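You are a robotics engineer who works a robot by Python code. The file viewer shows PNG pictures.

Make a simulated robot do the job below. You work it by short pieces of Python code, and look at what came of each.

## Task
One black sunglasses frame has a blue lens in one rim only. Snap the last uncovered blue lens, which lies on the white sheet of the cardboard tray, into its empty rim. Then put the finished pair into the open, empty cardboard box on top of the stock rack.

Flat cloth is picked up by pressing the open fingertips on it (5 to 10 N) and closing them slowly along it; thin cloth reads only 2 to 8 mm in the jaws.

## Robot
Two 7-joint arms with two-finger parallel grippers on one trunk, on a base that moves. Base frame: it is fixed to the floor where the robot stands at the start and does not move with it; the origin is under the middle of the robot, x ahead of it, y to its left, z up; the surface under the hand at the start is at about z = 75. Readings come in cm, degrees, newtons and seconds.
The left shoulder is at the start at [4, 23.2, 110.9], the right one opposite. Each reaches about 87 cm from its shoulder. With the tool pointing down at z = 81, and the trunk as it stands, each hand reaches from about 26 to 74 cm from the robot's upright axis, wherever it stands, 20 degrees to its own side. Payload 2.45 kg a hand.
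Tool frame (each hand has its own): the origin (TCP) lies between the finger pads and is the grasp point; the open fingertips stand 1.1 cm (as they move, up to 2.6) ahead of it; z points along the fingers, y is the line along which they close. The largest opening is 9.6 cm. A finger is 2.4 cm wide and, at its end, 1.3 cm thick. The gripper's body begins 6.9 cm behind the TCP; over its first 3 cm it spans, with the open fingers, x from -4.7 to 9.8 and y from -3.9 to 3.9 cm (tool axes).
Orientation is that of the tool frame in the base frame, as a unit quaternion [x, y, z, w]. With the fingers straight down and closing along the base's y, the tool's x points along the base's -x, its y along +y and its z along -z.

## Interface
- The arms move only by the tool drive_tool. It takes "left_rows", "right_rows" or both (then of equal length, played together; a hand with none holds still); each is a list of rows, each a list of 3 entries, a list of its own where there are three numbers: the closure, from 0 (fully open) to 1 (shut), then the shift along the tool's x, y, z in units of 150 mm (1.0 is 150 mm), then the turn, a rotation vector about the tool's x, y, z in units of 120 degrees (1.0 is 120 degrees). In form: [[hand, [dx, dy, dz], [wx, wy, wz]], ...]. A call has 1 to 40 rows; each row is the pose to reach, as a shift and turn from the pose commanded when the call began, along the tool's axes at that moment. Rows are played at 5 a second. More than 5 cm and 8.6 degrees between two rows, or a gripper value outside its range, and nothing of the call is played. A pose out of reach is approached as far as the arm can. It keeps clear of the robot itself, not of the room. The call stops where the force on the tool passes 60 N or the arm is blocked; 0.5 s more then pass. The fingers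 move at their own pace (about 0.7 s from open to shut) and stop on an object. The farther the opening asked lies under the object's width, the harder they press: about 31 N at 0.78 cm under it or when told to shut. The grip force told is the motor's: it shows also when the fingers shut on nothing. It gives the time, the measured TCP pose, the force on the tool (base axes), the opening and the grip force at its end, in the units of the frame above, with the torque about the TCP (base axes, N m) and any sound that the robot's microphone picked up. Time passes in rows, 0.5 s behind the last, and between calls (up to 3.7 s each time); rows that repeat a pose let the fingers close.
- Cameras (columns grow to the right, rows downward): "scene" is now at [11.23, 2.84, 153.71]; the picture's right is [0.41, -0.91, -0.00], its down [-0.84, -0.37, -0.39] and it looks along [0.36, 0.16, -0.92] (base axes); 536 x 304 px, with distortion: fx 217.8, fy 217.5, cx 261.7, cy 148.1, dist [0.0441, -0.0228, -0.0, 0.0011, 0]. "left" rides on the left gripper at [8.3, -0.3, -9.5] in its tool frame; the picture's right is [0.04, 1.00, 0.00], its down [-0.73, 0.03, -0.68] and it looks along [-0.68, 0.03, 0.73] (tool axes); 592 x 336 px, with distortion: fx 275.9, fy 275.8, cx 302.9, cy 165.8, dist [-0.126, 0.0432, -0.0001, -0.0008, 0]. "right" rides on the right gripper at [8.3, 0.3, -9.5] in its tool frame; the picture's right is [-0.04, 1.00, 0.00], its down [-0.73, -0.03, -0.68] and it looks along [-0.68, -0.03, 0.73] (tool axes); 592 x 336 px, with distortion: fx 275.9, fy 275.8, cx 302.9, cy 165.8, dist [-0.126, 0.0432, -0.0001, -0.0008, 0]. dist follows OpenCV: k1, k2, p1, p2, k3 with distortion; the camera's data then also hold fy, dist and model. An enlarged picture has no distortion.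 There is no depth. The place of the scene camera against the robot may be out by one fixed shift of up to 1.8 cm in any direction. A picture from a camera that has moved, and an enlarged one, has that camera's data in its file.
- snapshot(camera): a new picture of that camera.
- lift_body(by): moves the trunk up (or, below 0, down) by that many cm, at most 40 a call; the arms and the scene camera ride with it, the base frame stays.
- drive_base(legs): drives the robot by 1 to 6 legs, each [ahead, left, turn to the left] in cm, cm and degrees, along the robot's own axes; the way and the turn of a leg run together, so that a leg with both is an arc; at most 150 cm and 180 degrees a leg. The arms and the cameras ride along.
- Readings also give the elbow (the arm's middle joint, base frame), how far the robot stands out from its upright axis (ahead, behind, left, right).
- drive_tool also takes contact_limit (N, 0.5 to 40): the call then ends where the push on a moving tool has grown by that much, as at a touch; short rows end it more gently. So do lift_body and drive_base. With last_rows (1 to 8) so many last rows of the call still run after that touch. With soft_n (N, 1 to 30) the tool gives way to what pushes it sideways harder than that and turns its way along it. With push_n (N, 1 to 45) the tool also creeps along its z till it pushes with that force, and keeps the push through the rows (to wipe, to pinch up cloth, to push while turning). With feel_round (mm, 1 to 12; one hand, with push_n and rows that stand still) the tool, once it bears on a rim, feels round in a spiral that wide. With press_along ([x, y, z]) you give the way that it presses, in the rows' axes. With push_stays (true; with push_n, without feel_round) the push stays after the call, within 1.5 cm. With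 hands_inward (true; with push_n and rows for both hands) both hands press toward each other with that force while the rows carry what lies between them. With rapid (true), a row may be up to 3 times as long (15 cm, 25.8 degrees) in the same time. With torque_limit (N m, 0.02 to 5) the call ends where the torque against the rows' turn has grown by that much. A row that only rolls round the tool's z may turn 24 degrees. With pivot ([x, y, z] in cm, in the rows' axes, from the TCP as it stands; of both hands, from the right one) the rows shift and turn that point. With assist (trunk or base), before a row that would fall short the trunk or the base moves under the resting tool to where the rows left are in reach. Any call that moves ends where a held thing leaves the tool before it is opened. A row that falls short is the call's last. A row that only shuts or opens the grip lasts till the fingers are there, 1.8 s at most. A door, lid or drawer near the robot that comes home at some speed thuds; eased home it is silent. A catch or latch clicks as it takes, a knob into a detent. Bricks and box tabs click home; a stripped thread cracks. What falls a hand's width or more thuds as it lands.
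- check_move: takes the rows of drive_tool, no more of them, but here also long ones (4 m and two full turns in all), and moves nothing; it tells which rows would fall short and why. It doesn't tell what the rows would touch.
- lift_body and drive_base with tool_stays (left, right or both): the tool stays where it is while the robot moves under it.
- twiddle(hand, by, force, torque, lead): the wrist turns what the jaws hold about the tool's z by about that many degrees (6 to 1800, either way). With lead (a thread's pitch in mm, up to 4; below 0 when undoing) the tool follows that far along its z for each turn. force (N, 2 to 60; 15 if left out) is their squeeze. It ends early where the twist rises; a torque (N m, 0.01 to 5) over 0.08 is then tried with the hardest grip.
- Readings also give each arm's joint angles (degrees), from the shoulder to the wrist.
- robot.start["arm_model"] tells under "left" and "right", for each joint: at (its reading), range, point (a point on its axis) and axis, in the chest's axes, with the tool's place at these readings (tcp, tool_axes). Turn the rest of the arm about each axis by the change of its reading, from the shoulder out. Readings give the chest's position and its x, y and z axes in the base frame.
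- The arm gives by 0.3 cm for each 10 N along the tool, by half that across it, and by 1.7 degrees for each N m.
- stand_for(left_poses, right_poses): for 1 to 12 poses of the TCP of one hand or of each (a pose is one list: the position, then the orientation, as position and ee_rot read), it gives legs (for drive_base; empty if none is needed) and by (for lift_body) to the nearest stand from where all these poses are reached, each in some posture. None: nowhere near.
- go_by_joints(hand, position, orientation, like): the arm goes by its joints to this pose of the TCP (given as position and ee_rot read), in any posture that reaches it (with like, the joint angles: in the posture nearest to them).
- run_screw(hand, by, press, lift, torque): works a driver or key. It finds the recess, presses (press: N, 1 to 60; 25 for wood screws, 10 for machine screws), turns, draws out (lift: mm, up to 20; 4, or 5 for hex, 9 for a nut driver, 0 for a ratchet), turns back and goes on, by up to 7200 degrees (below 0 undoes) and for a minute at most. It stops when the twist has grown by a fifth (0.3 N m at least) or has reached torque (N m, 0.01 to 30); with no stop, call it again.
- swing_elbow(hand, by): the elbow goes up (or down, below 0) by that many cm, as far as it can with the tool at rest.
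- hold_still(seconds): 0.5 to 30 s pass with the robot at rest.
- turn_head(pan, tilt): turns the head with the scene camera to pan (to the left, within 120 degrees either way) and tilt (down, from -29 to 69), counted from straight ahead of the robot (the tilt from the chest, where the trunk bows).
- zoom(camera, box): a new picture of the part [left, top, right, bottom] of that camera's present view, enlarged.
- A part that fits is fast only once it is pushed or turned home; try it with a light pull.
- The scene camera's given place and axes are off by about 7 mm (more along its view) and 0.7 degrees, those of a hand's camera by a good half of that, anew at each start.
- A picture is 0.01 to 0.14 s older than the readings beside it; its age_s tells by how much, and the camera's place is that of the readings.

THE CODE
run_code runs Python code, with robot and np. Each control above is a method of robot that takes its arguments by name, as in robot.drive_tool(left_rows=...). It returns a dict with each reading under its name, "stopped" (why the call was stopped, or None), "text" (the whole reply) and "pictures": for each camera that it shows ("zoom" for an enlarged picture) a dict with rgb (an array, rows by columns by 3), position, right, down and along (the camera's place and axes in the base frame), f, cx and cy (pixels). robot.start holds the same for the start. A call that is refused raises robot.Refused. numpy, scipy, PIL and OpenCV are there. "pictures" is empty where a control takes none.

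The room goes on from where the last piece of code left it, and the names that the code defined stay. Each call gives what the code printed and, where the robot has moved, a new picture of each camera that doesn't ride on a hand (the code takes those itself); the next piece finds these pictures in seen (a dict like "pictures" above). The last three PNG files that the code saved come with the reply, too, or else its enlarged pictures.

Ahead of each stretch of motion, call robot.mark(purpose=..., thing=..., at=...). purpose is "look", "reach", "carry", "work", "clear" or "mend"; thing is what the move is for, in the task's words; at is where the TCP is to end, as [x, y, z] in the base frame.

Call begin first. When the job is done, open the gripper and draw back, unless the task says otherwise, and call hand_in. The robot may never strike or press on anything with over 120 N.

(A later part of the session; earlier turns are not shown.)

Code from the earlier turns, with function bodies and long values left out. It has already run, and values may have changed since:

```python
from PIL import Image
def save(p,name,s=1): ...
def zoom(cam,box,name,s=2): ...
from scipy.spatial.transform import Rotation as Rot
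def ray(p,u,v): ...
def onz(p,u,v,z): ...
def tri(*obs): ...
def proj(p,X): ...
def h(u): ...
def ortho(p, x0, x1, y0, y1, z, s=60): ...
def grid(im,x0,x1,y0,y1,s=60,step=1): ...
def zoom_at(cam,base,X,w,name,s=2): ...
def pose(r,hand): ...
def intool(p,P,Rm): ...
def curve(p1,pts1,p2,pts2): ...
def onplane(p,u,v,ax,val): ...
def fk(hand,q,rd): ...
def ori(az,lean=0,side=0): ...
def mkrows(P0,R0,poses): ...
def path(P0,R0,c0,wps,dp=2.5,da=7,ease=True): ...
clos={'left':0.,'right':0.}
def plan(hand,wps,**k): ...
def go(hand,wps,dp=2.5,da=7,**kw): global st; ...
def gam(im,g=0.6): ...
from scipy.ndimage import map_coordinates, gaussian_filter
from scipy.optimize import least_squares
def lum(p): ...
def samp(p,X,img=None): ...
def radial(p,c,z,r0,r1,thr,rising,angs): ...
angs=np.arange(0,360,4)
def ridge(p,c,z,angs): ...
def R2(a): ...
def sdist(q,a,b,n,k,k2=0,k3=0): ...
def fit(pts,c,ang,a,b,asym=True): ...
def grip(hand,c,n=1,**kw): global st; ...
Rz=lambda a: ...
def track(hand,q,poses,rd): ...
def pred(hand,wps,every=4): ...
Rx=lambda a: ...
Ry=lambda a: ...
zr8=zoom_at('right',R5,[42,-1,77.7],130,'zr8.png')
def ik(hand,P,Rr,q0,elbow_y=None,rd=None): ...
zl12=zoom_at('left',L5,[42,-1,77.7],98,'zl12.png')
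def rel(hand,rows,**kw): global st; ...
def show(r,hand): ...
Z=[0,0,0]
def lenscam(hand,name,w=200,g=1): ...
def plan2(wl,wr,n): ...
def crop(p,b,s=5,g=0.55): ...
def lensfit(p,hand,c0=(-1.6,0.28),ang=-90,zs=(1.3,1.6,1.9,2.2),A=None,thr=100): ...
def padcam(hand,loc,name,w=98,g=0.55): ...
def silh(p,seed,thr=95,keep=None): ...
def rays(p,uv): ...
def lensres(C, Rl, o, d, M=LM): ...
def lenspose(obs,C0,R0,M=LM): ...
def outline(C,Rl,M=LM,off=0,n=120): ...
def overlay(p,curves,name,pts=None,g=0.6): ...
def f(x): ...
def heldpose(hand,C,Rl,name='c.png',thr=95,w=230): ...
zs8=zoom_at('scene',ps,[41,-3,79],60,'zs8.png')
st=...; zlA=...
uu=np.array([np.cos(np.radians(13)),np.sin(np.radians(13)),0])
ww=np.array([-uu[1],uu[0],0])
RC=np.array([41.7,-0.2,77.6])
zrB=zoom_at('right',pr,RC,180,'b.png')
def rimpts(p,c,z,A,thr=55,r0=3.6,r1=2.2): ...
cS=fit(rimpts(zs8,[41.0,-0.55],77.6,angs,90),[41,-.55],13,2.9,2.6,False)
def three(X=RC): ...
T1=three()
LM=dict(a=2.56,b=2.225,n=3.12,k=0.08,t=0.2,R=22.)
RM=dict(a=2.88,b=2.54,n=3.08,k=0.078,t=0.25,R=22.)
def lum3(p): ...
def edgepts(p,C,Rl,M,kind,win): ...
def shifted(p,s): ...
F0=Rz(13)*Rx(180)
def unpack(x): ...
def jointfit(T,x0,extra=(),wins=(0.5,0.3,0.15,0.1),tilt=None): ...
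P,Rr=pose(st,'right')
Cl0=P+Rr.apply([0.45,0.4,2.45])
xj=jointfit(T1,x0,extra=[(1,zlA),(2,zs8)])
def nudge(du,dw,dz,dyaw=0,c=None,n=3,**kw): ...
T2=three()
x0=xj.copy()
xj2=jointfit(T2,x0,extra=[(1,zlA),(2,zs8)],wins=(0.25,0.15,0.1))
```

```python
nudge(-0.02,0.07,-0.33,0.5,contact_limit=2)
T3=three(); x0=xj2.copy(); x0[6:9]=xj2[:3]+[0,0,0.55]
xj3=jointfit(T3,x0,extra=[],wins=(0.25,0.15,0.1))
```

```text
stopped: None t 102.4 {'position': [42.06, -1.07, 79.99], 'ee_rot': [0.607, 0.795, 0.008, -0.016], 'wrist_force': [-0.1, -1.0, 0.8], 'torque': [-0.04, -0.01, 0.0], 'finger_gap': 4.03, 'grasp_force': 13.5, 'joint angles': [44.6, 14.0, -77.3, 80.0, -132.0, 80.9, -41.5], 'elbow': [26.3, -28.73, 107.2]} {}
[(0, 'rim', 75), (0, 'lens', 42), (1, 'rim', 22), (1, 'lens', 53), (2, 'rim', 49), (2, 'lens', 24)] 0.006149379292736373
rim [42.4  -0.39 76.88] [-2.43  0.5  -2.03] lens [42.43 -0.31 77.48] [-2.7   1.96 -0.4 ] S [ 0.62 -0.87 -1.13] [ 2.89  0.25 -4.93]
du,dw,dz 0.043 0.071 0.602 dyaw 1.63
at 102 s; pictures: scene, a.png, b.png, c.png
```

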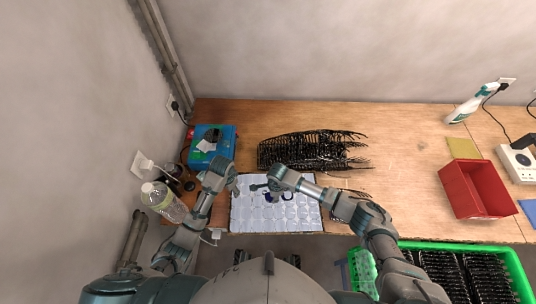

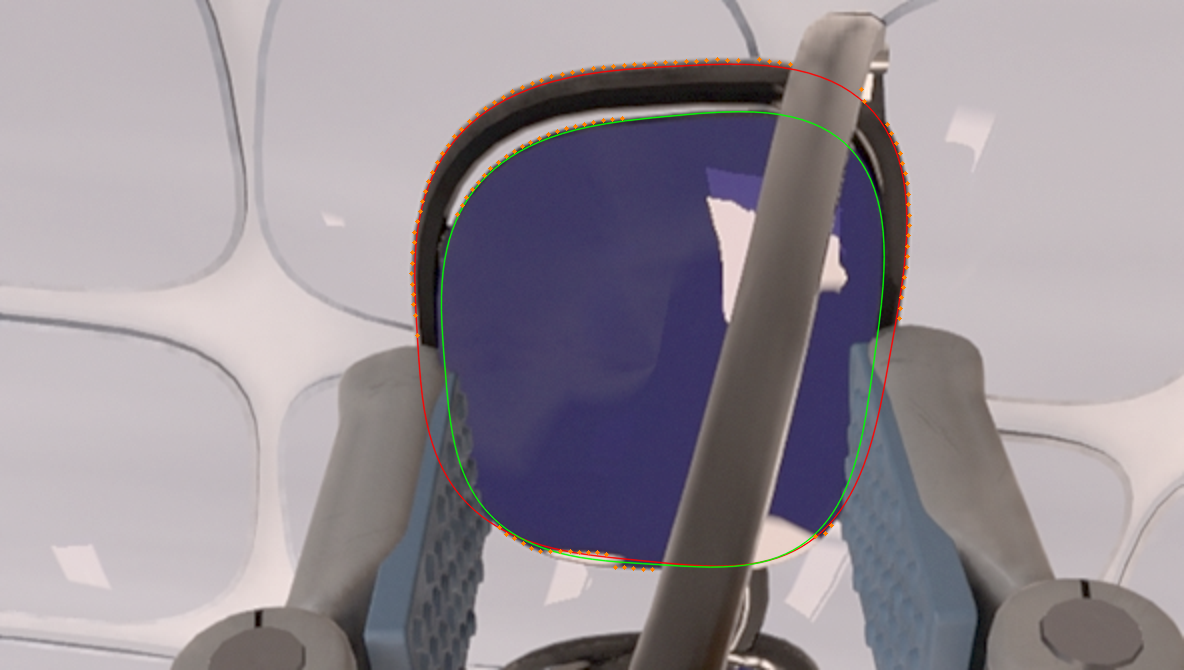

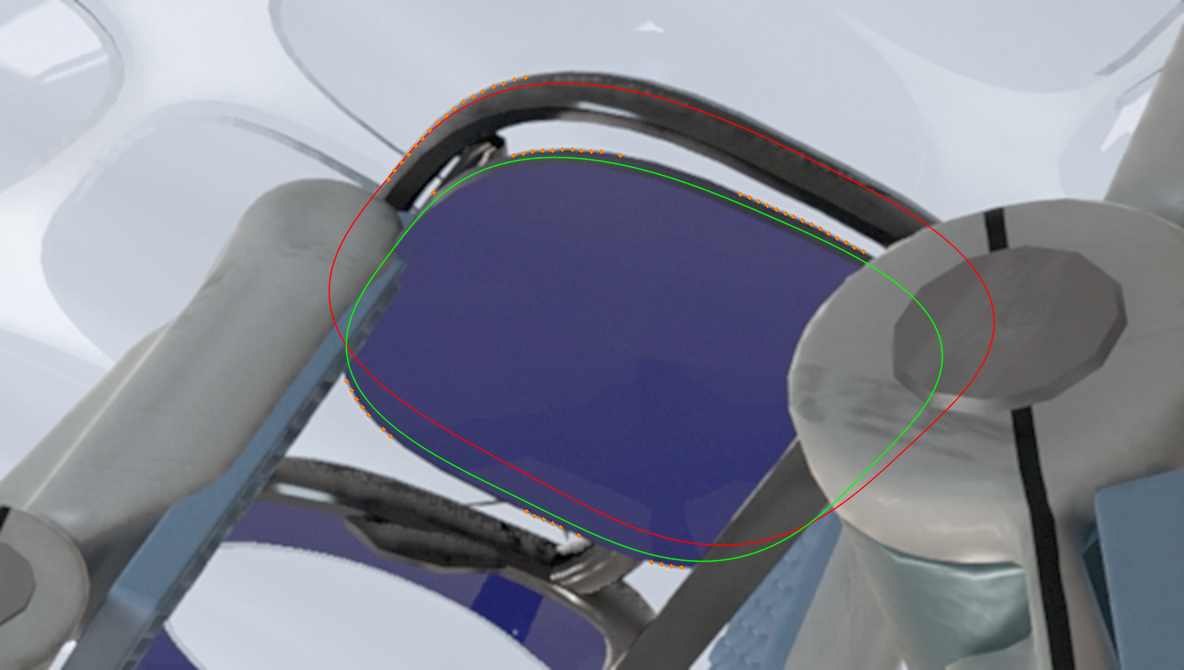

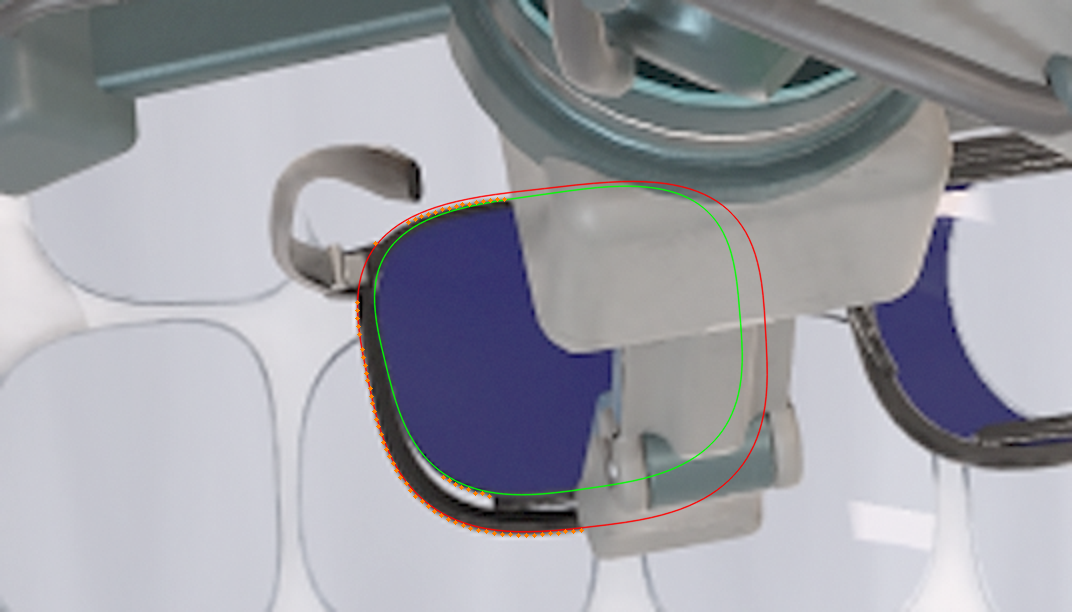

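```python
rel('right',[(0.58,[-0.02,0,0],Z),(0.545,[-0.02,0,0],Z),(0.5,[-0.02,0,-0.03],Z),(0.46,[-0.02,0,-0.3],Z),(0.46,[0,0,-1.0],Z)])
T4=three(); x0=xj2.copy(); x0[6:9]=xj2[:3]+[0,0,0.3]
xj4=jointfit(T4,x0,extra=[],wins=(0.25,0.15,0.1))
for p,n in zip(T4,('a.png','b.png','c.png')): overlay(p,[],n,g=0.55)
```

```text
stopped: None t 104.2 {'position': [42.02, -1.07, 80.87], 'ee_rot': [0.606, 0.795, 0.009, -0.013], 'wrist_force': [-0.3, 0.1, -0.1], 'torque': [0.0, -0.01, 0.02], 'finger_gap': 5.18, 'grasp_force': 0.1, 'joint angles': [45.1, 14.7, -77.2, 81.9, -131.9, 82.0, -40.7], 'elbow': [26.29, -28.95, 107.44]} {}
[(0, 'rim', 100), (0, 'lens', 21), (1, 'rim', 34), (1, 'lens', 37), (2, 'rim', 66), (2, 'lens', 0)] 0.007314840607595758
rim [42.43 -0.4  76.77] [ 1.81  0.6  -1.14] lens [42.49 -0.54 77.09] [-0.7   0.54  1.42] S [ 0.59 -1.04 -1.21] [ 1.81  0.16 -1.75]
du,dw,dz 0.031 -0.146 0.32 dyaw 2.56
at 104 s; pictures: scene, a.png, b.png, c.png
```

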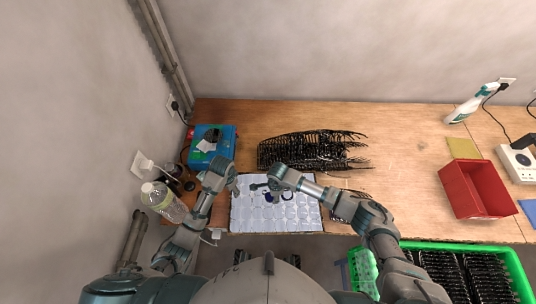

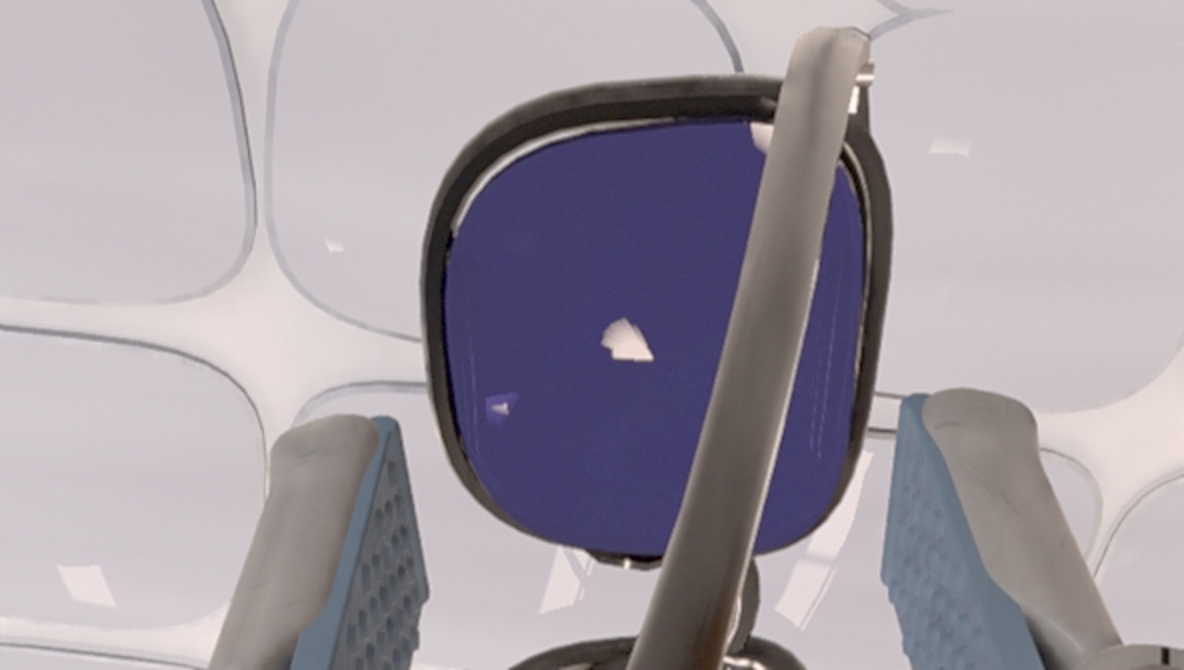

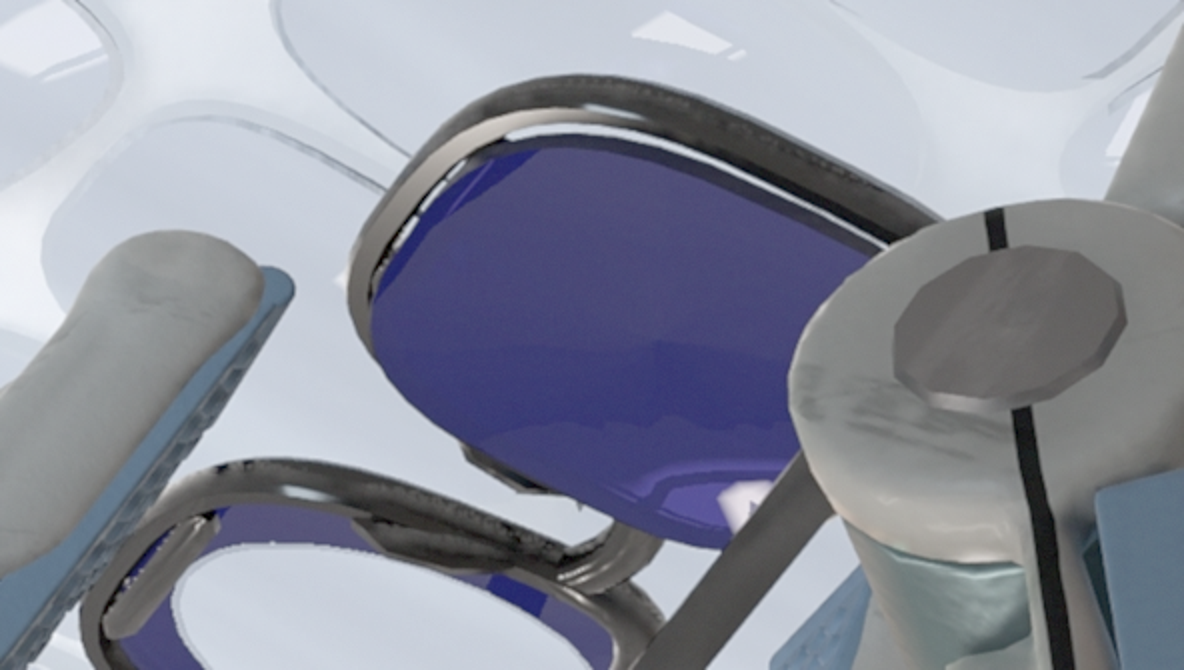

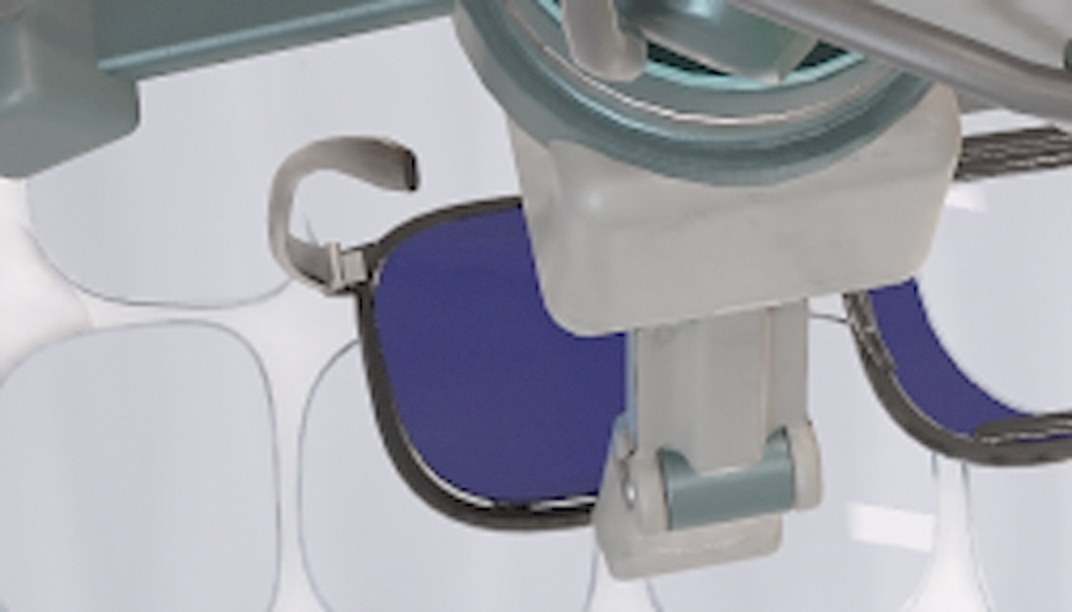

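```python
P,Rr=pose(st,'right'); Pp=P+0.75*ww+0.0*uu
robot.mark(purpose='work',thing='blue lens, snap it into the empty rim',at=[Pp[0],Pp[1],79.0])
go('right',[(P+0.5*ww,ori(105,0.7),0.85),(Pp+[0,0,-0.3],ori(105,0),1.0)],dp=0.25,da=1)
rel('right',[(1,[0,0,0.12*i],Z) for i in range(1,22)],contact_limit=12)
T5=three()
```

```text
stopped: None t 105.7 {'position': [41.8, -0.41, 80.63], 'ee_rot': [0.609, 0.793, 0.002, -0.004], 'wrist_force': [0.2, -0.7, -0.5], 'torque': [-0.01, -0.01, -0.01], 'finger_gap': 0.01, 'grasp_force': 25.1, 'joint angles': [45.2, 13.0, -78.0, 80.8, -133.0, 82.7, -39.2], 'elbow': [26.49, -27.98, 107.27]} {}
stopped: stopped in row 10 (right hand): the force on the tool changed by as much as was asked; the commanded pose now lies on the row's line, as far along as the tool got t 108.2 {'position': [41.87, -0.33, 80.08], 'ee_rot': [0.609, 0.793, 0.002, -0.004], 'wrist_force': [0.8, -0.1, 3.5], 'torque': [-0.02, -0.03, 0.01], 'finger_gap': 0.01, 'grasp_force': 24.9, 'joint angles': [45.1, 12.7, -78.2, 79.7, -133.0, 81.9, -39.7], 'elbow': [26.53, -27.7, 107.18]} {}
at 108 s; pictures: scene, a.png, b.png, c.png
```

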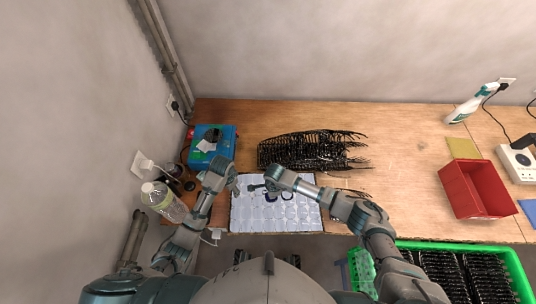

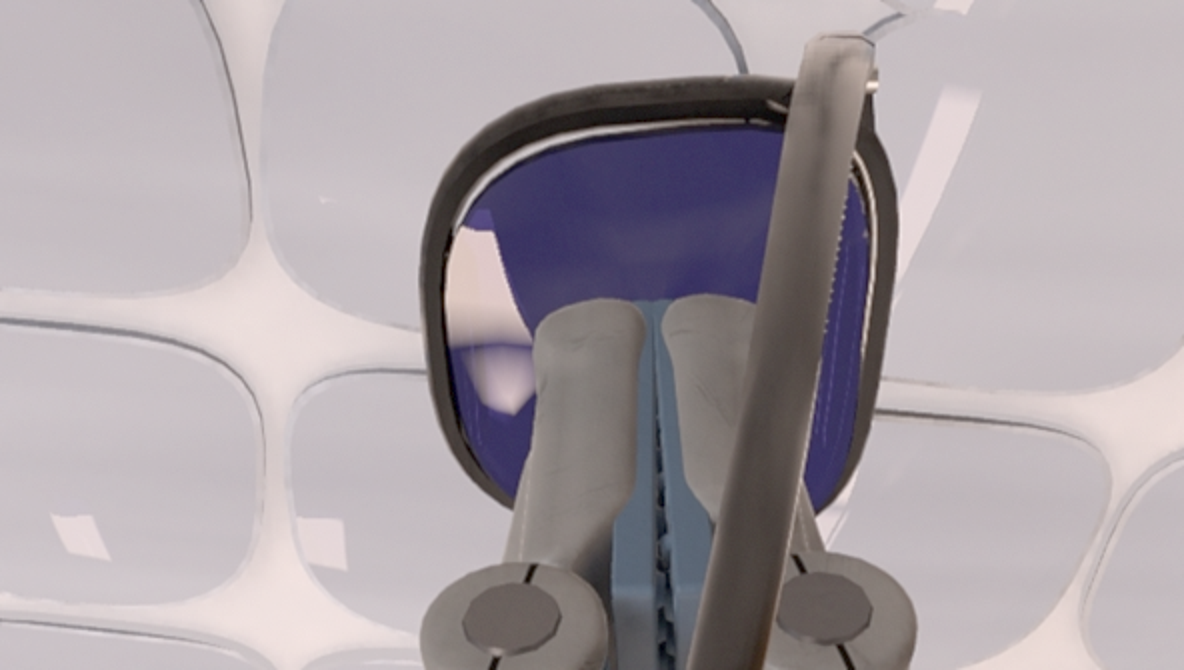

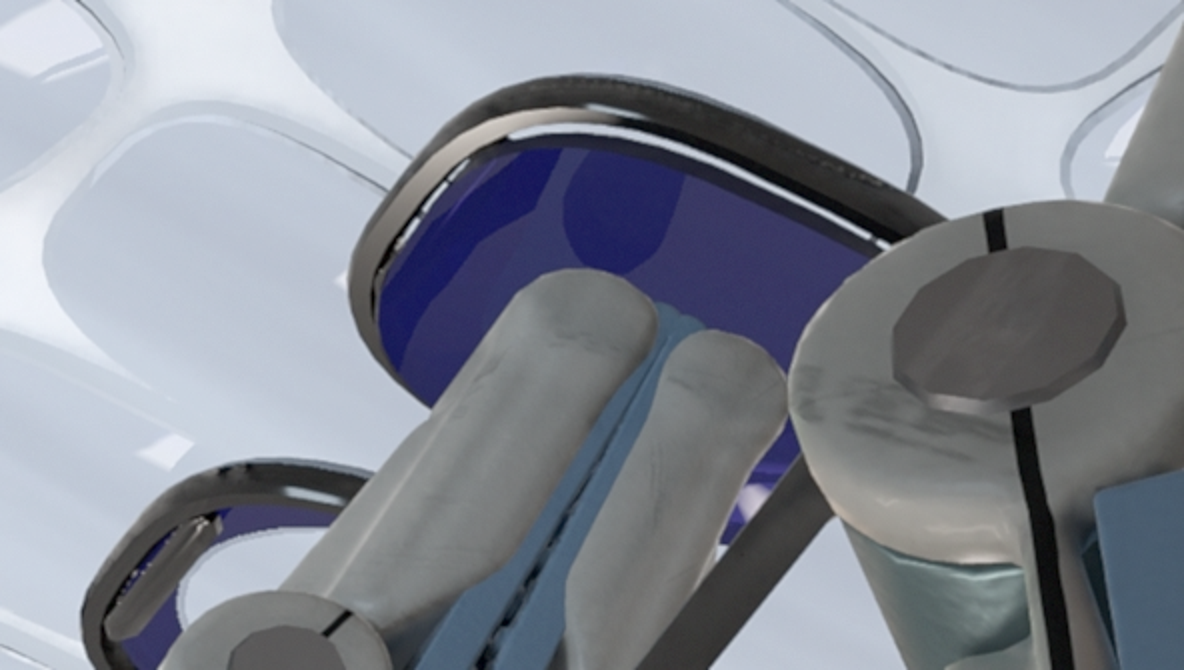

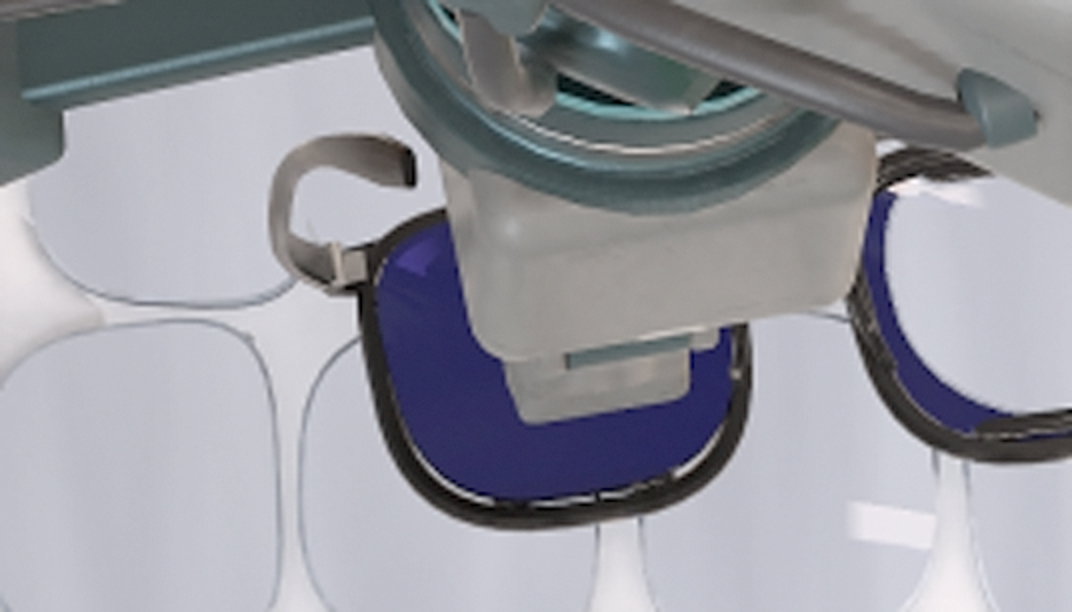

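```python
rel('right',[(1,Z,Z)]*6,push_n=22,push_stays=True); print(st['text'][-400:])
T6=three()
```

```text
stopped: None t 109.7 {'position': [41.95, -0.24, 80.03], 'ee_rot': [0.609, 0.793, 0.004, -0.003], 'wrist_force': [-0.5, -0.7, 21.4], 'mean force': [-0.58, -1.89, 18.15], 'still pressing with': 22, 'torque': [-0.04, 0.05, -0.01], 'finger_gap': 0.01, 'grasp_force': 25.3, 'joint angles': [45.1, 12.5, -78.3, 79.0, -133.1, 81.4, -40.0], 'elbow': [26.85, -27.77, 107.28]} {}
, -78.3, 79.0, -133.1, 81.4, -40.0]
right_elbow: [26.85, -27.77, 107.28]
right joints allow a turn about the tool's z of: [230.0, -140.0]
trunk travel left (down, up): [-47.8, 8.9]
robot x, y, heading: [0.13, 0.29, -0.0]
stands out: [46.9, 27.6, 35.0, 34.9]
chest position: [0.17, 0.07, 131.06]
chest axes: [[1.0, 0.0, -0.0048], [0.0, 1.0, -0.0002], [0.0048, 0.0002, 1.0]]
head pan, tilt: [5.1, 58.1]
at 110 s; pictures: scene, a.png, b.png, c.png
```

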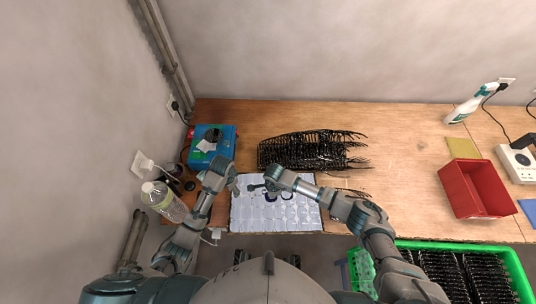

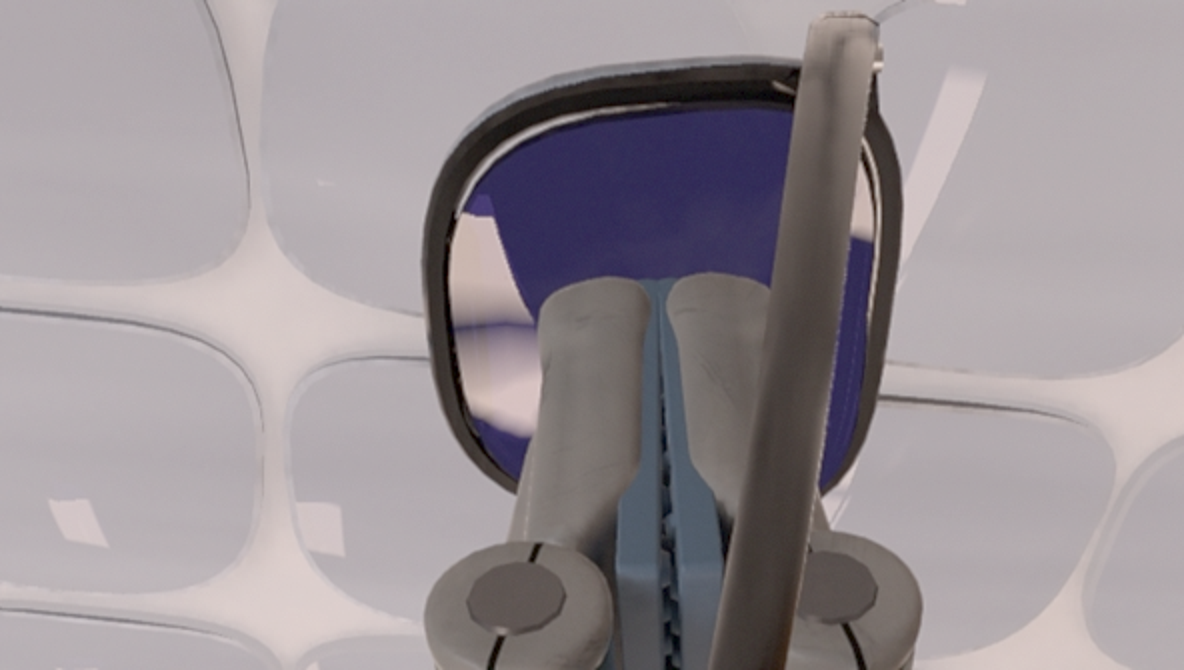

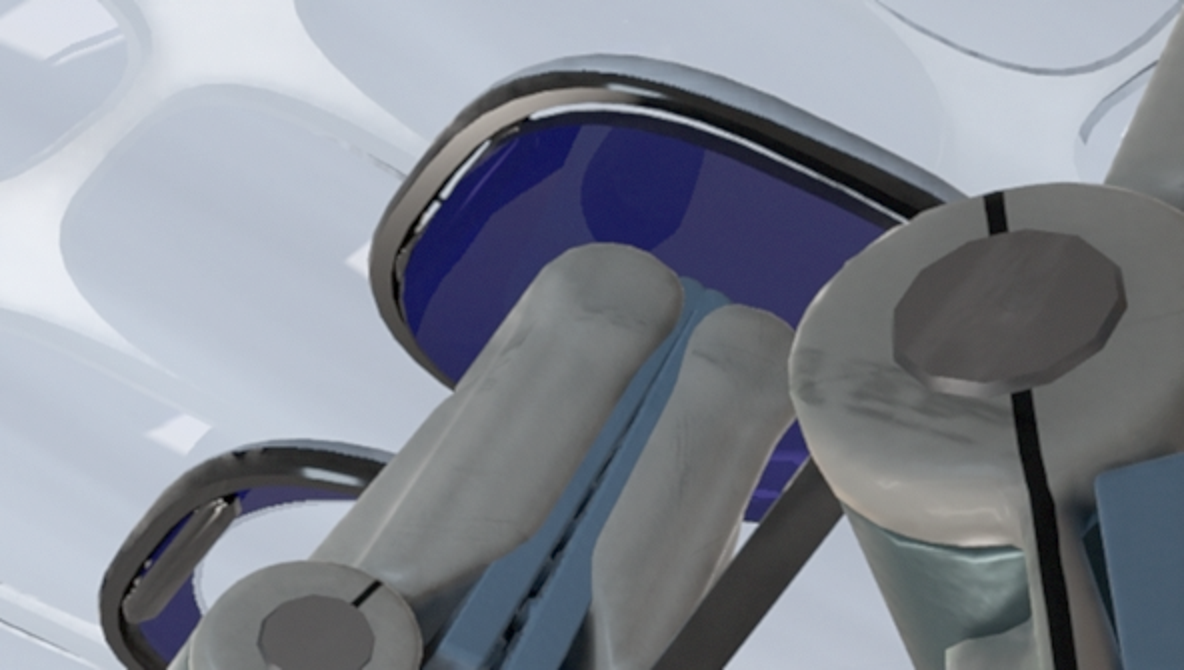

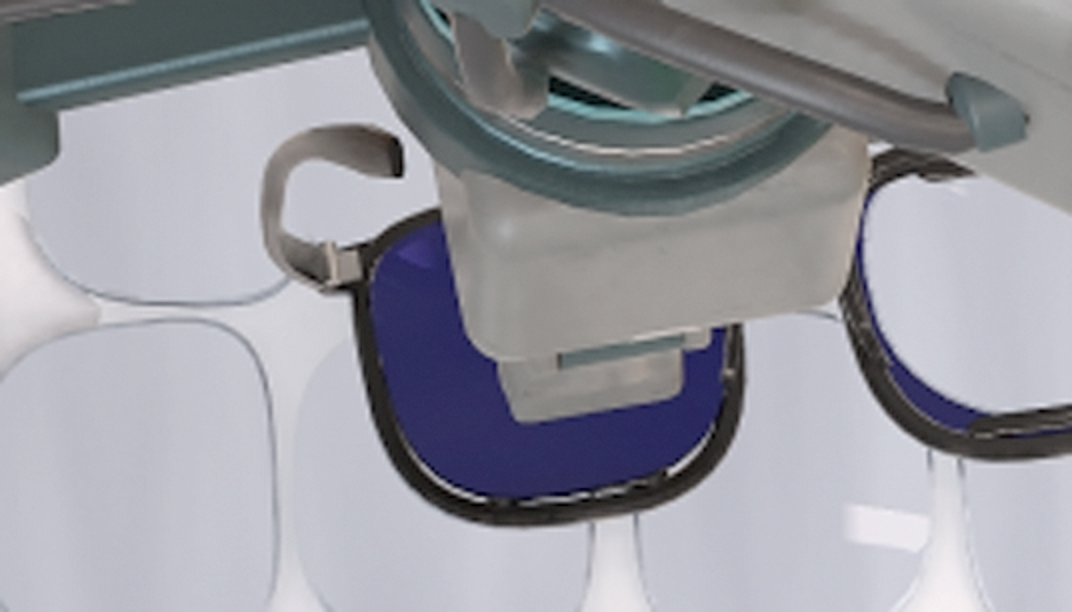

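```python
def enh(p,b,s=6,hi=70):
    I=np.asarray(p['rgb'])[b[1]:b[3],b[0]:b[2]].astype(float); I=(255*np.clip(I/hi,0,1)**0.8).astype(np.uint8)
    return np.asarray(Image.fromarray(I).resize(((b[2]-b[0])*s,(b[3]-b[1])*s),Image.BICUBIC))
Image.fromarray(np.vstack([enh(zr8,(270,0,490,70)),enh(zr8,(220,240,440,310))])).save('a.png')
Image.fromarray(np.hstack([enh(zlA,(160,65,270,180),7,110),enh(zl12,(375,70,455,185),7,110)])).save('b.png')
pr=robot.snapshot(camera='right')['pictures']['right']
q1=zoom_at('right',pr,xj4[:3]-1.9*uu,98,'t.png'); q2=zoom_at('right',pr,xj4[:3]+1.9*uu,98,'t.png')
import os; os.remove('t.png')
Image.fromarray(np.hstack([enh(q1,(200,0,400,335),3,110),enh(q2,(200,0,400,335),3,110)])).save('c.png')
```

```text
at 110 s; pictures: a.png, b.png, c.png
```

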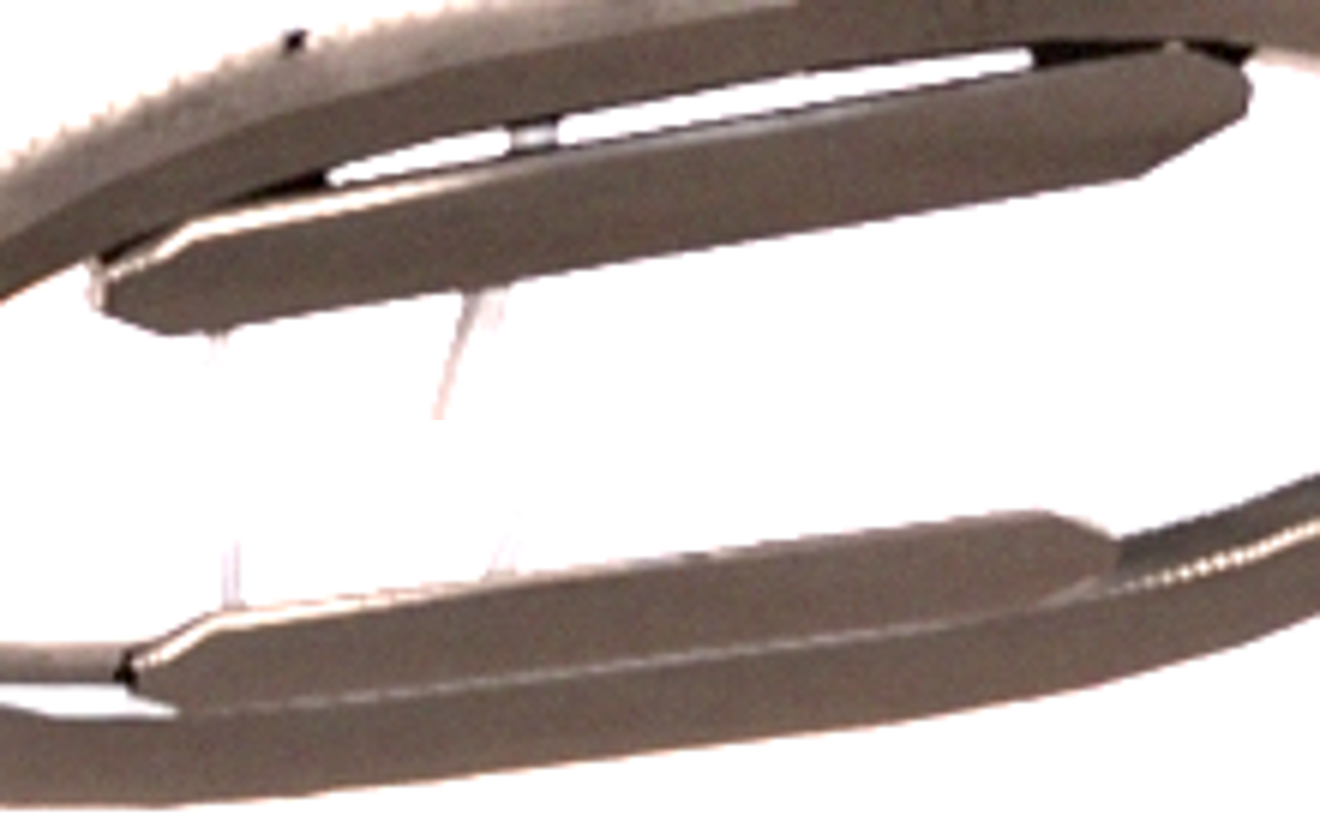

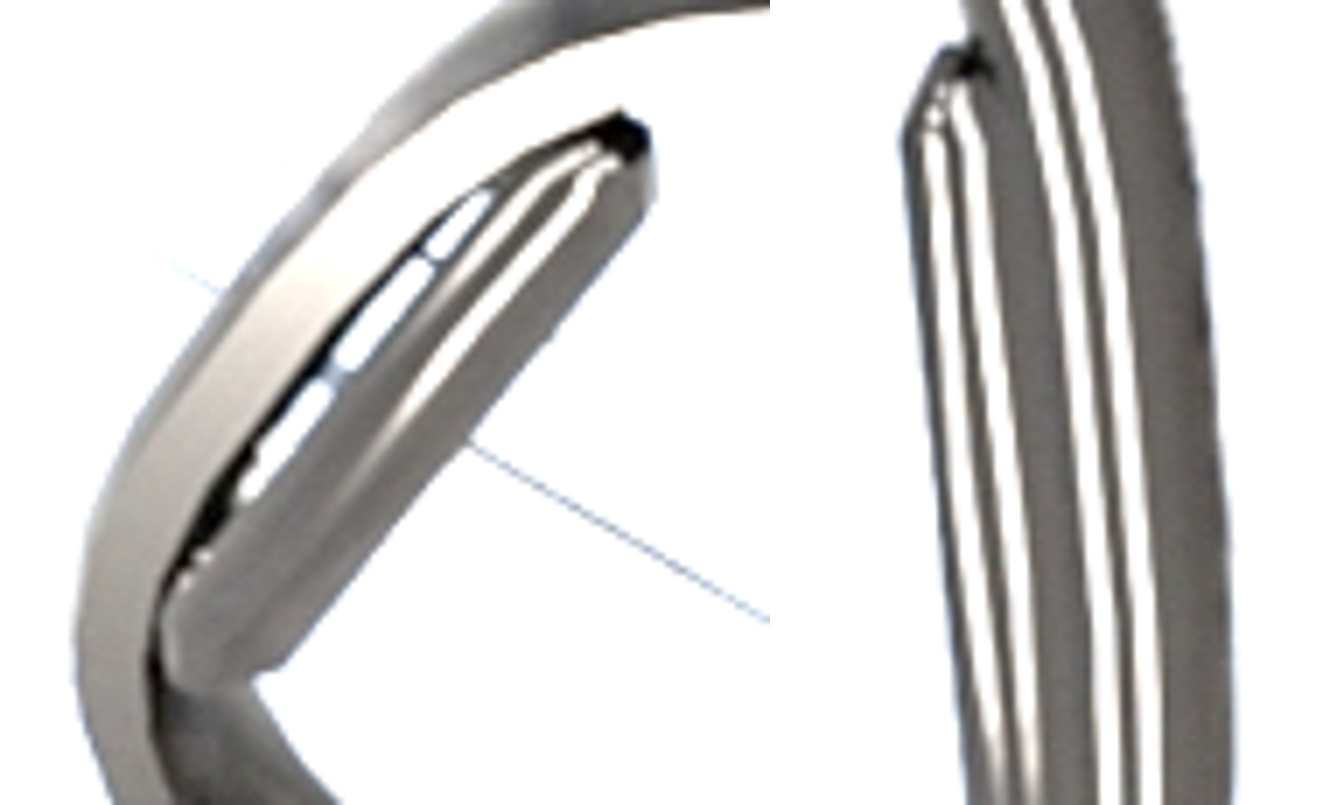

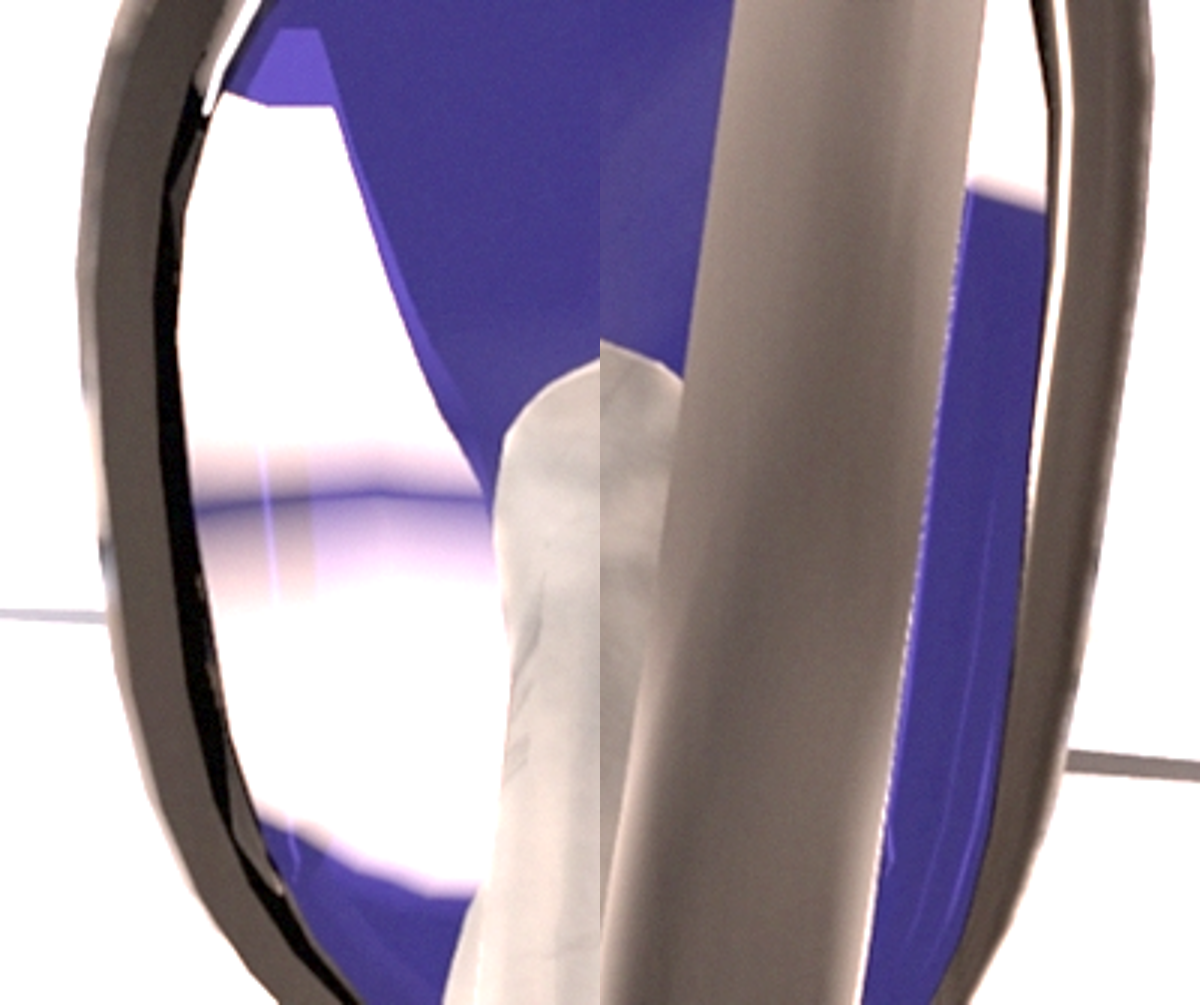

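```python
rel('right',[(1,Z,Z)]*6,push_n=34,push_stays=True)
T7=three()
```

```text
stopped: None t 111.1 {'position': [41.87, -0.22, 79.91], 'ee_rot': [0.61, 0.793, 0.002, -0.002], 'wrist_force': [-1.3, -2.8, 33.4], 'mean force': [-1.39, -3.29, 31.63], 'still pressing with': 34, 'torque': [-0.09, 0.11, -0.03], 'finger_gap': 0.01, 'grasp_force': 24.8, 'joint angles': [45.3, 11.8, -78.4, 77.9, -132.9, 81.5, -40.3], 'elbow': [26.9, -27.3, 107.19]} {}
at 113 s; pictures: scene, a.png, b.png, c.png
```

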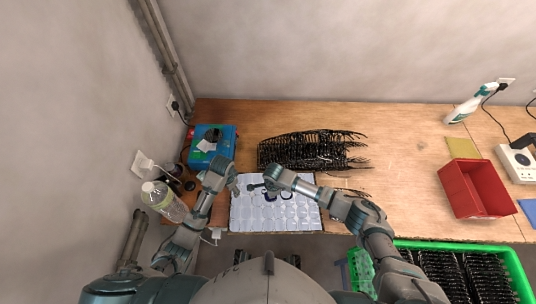

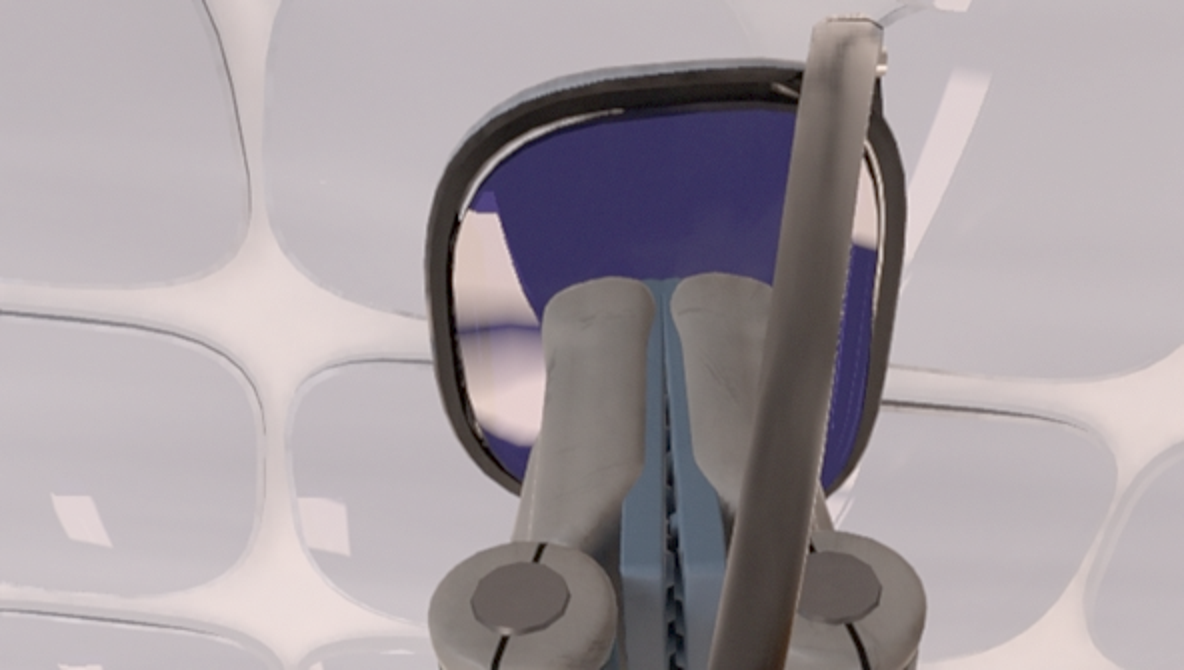

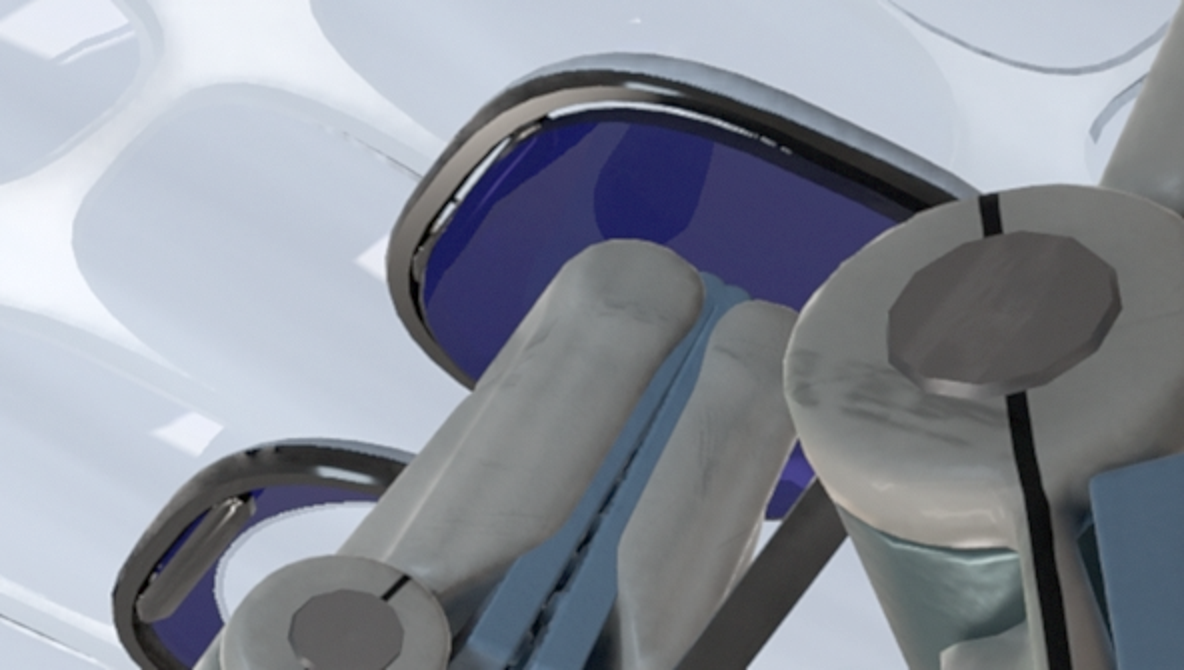

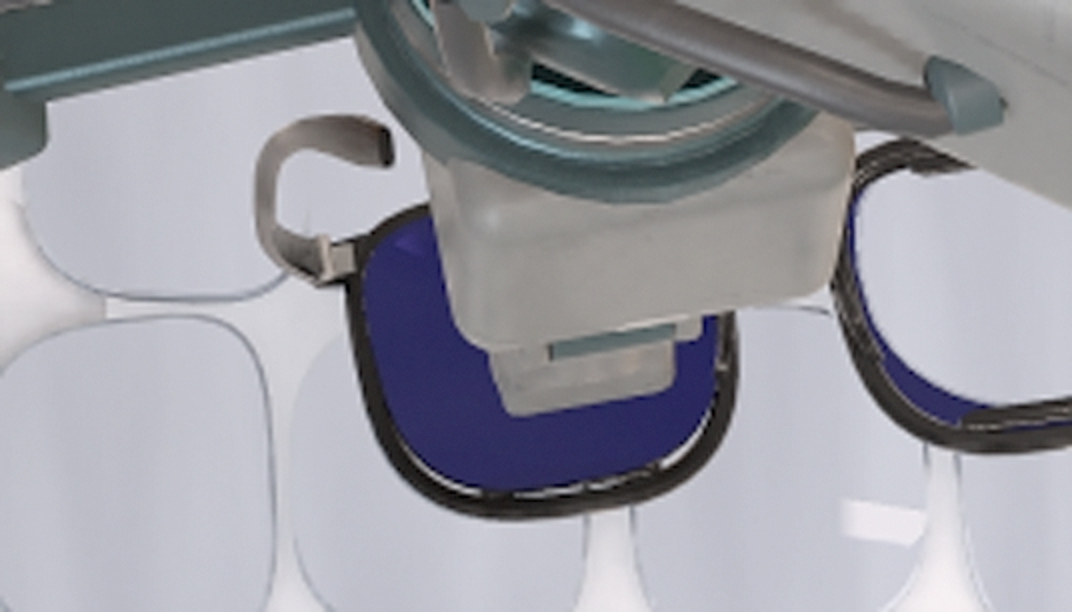

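```python
def bars():
    pr=robot.snapshot(camera='right')['pictures']['right']; pl=robot.snapshot(camera='left')['pictures']['left']
    o=[zoom_at('right',pr,xj4[:3]-1.9*uu,98,'t.png'),zoom_at('right',pr,xj4[:3]+1.9*uu,98,'t.png'),zoom_at('left',pl,RC-1.5*uu,70,'t.png')]; os.remove('t.png'); return o
Q=bars()
Image.fromarray(np.hstack([enh(q1,(215,0,325,335),3,140),enh(Q[0],(215,0,325,335),3,140),enh(q2,(285,0,395,335),3,140),enh(Q[1],(285,0,395,335),3,140)])).save('c.png')
Image.fromarray(np.hstack([enh(T4[1],(165,30,285,200),4,160),enh(T6[1],(175,20,295,190),4,160),enh(T7[1],(185,20,305,190),4,160)])).save('b.png')
```

```text
at 113 s; pictures: c.png, b.png
```

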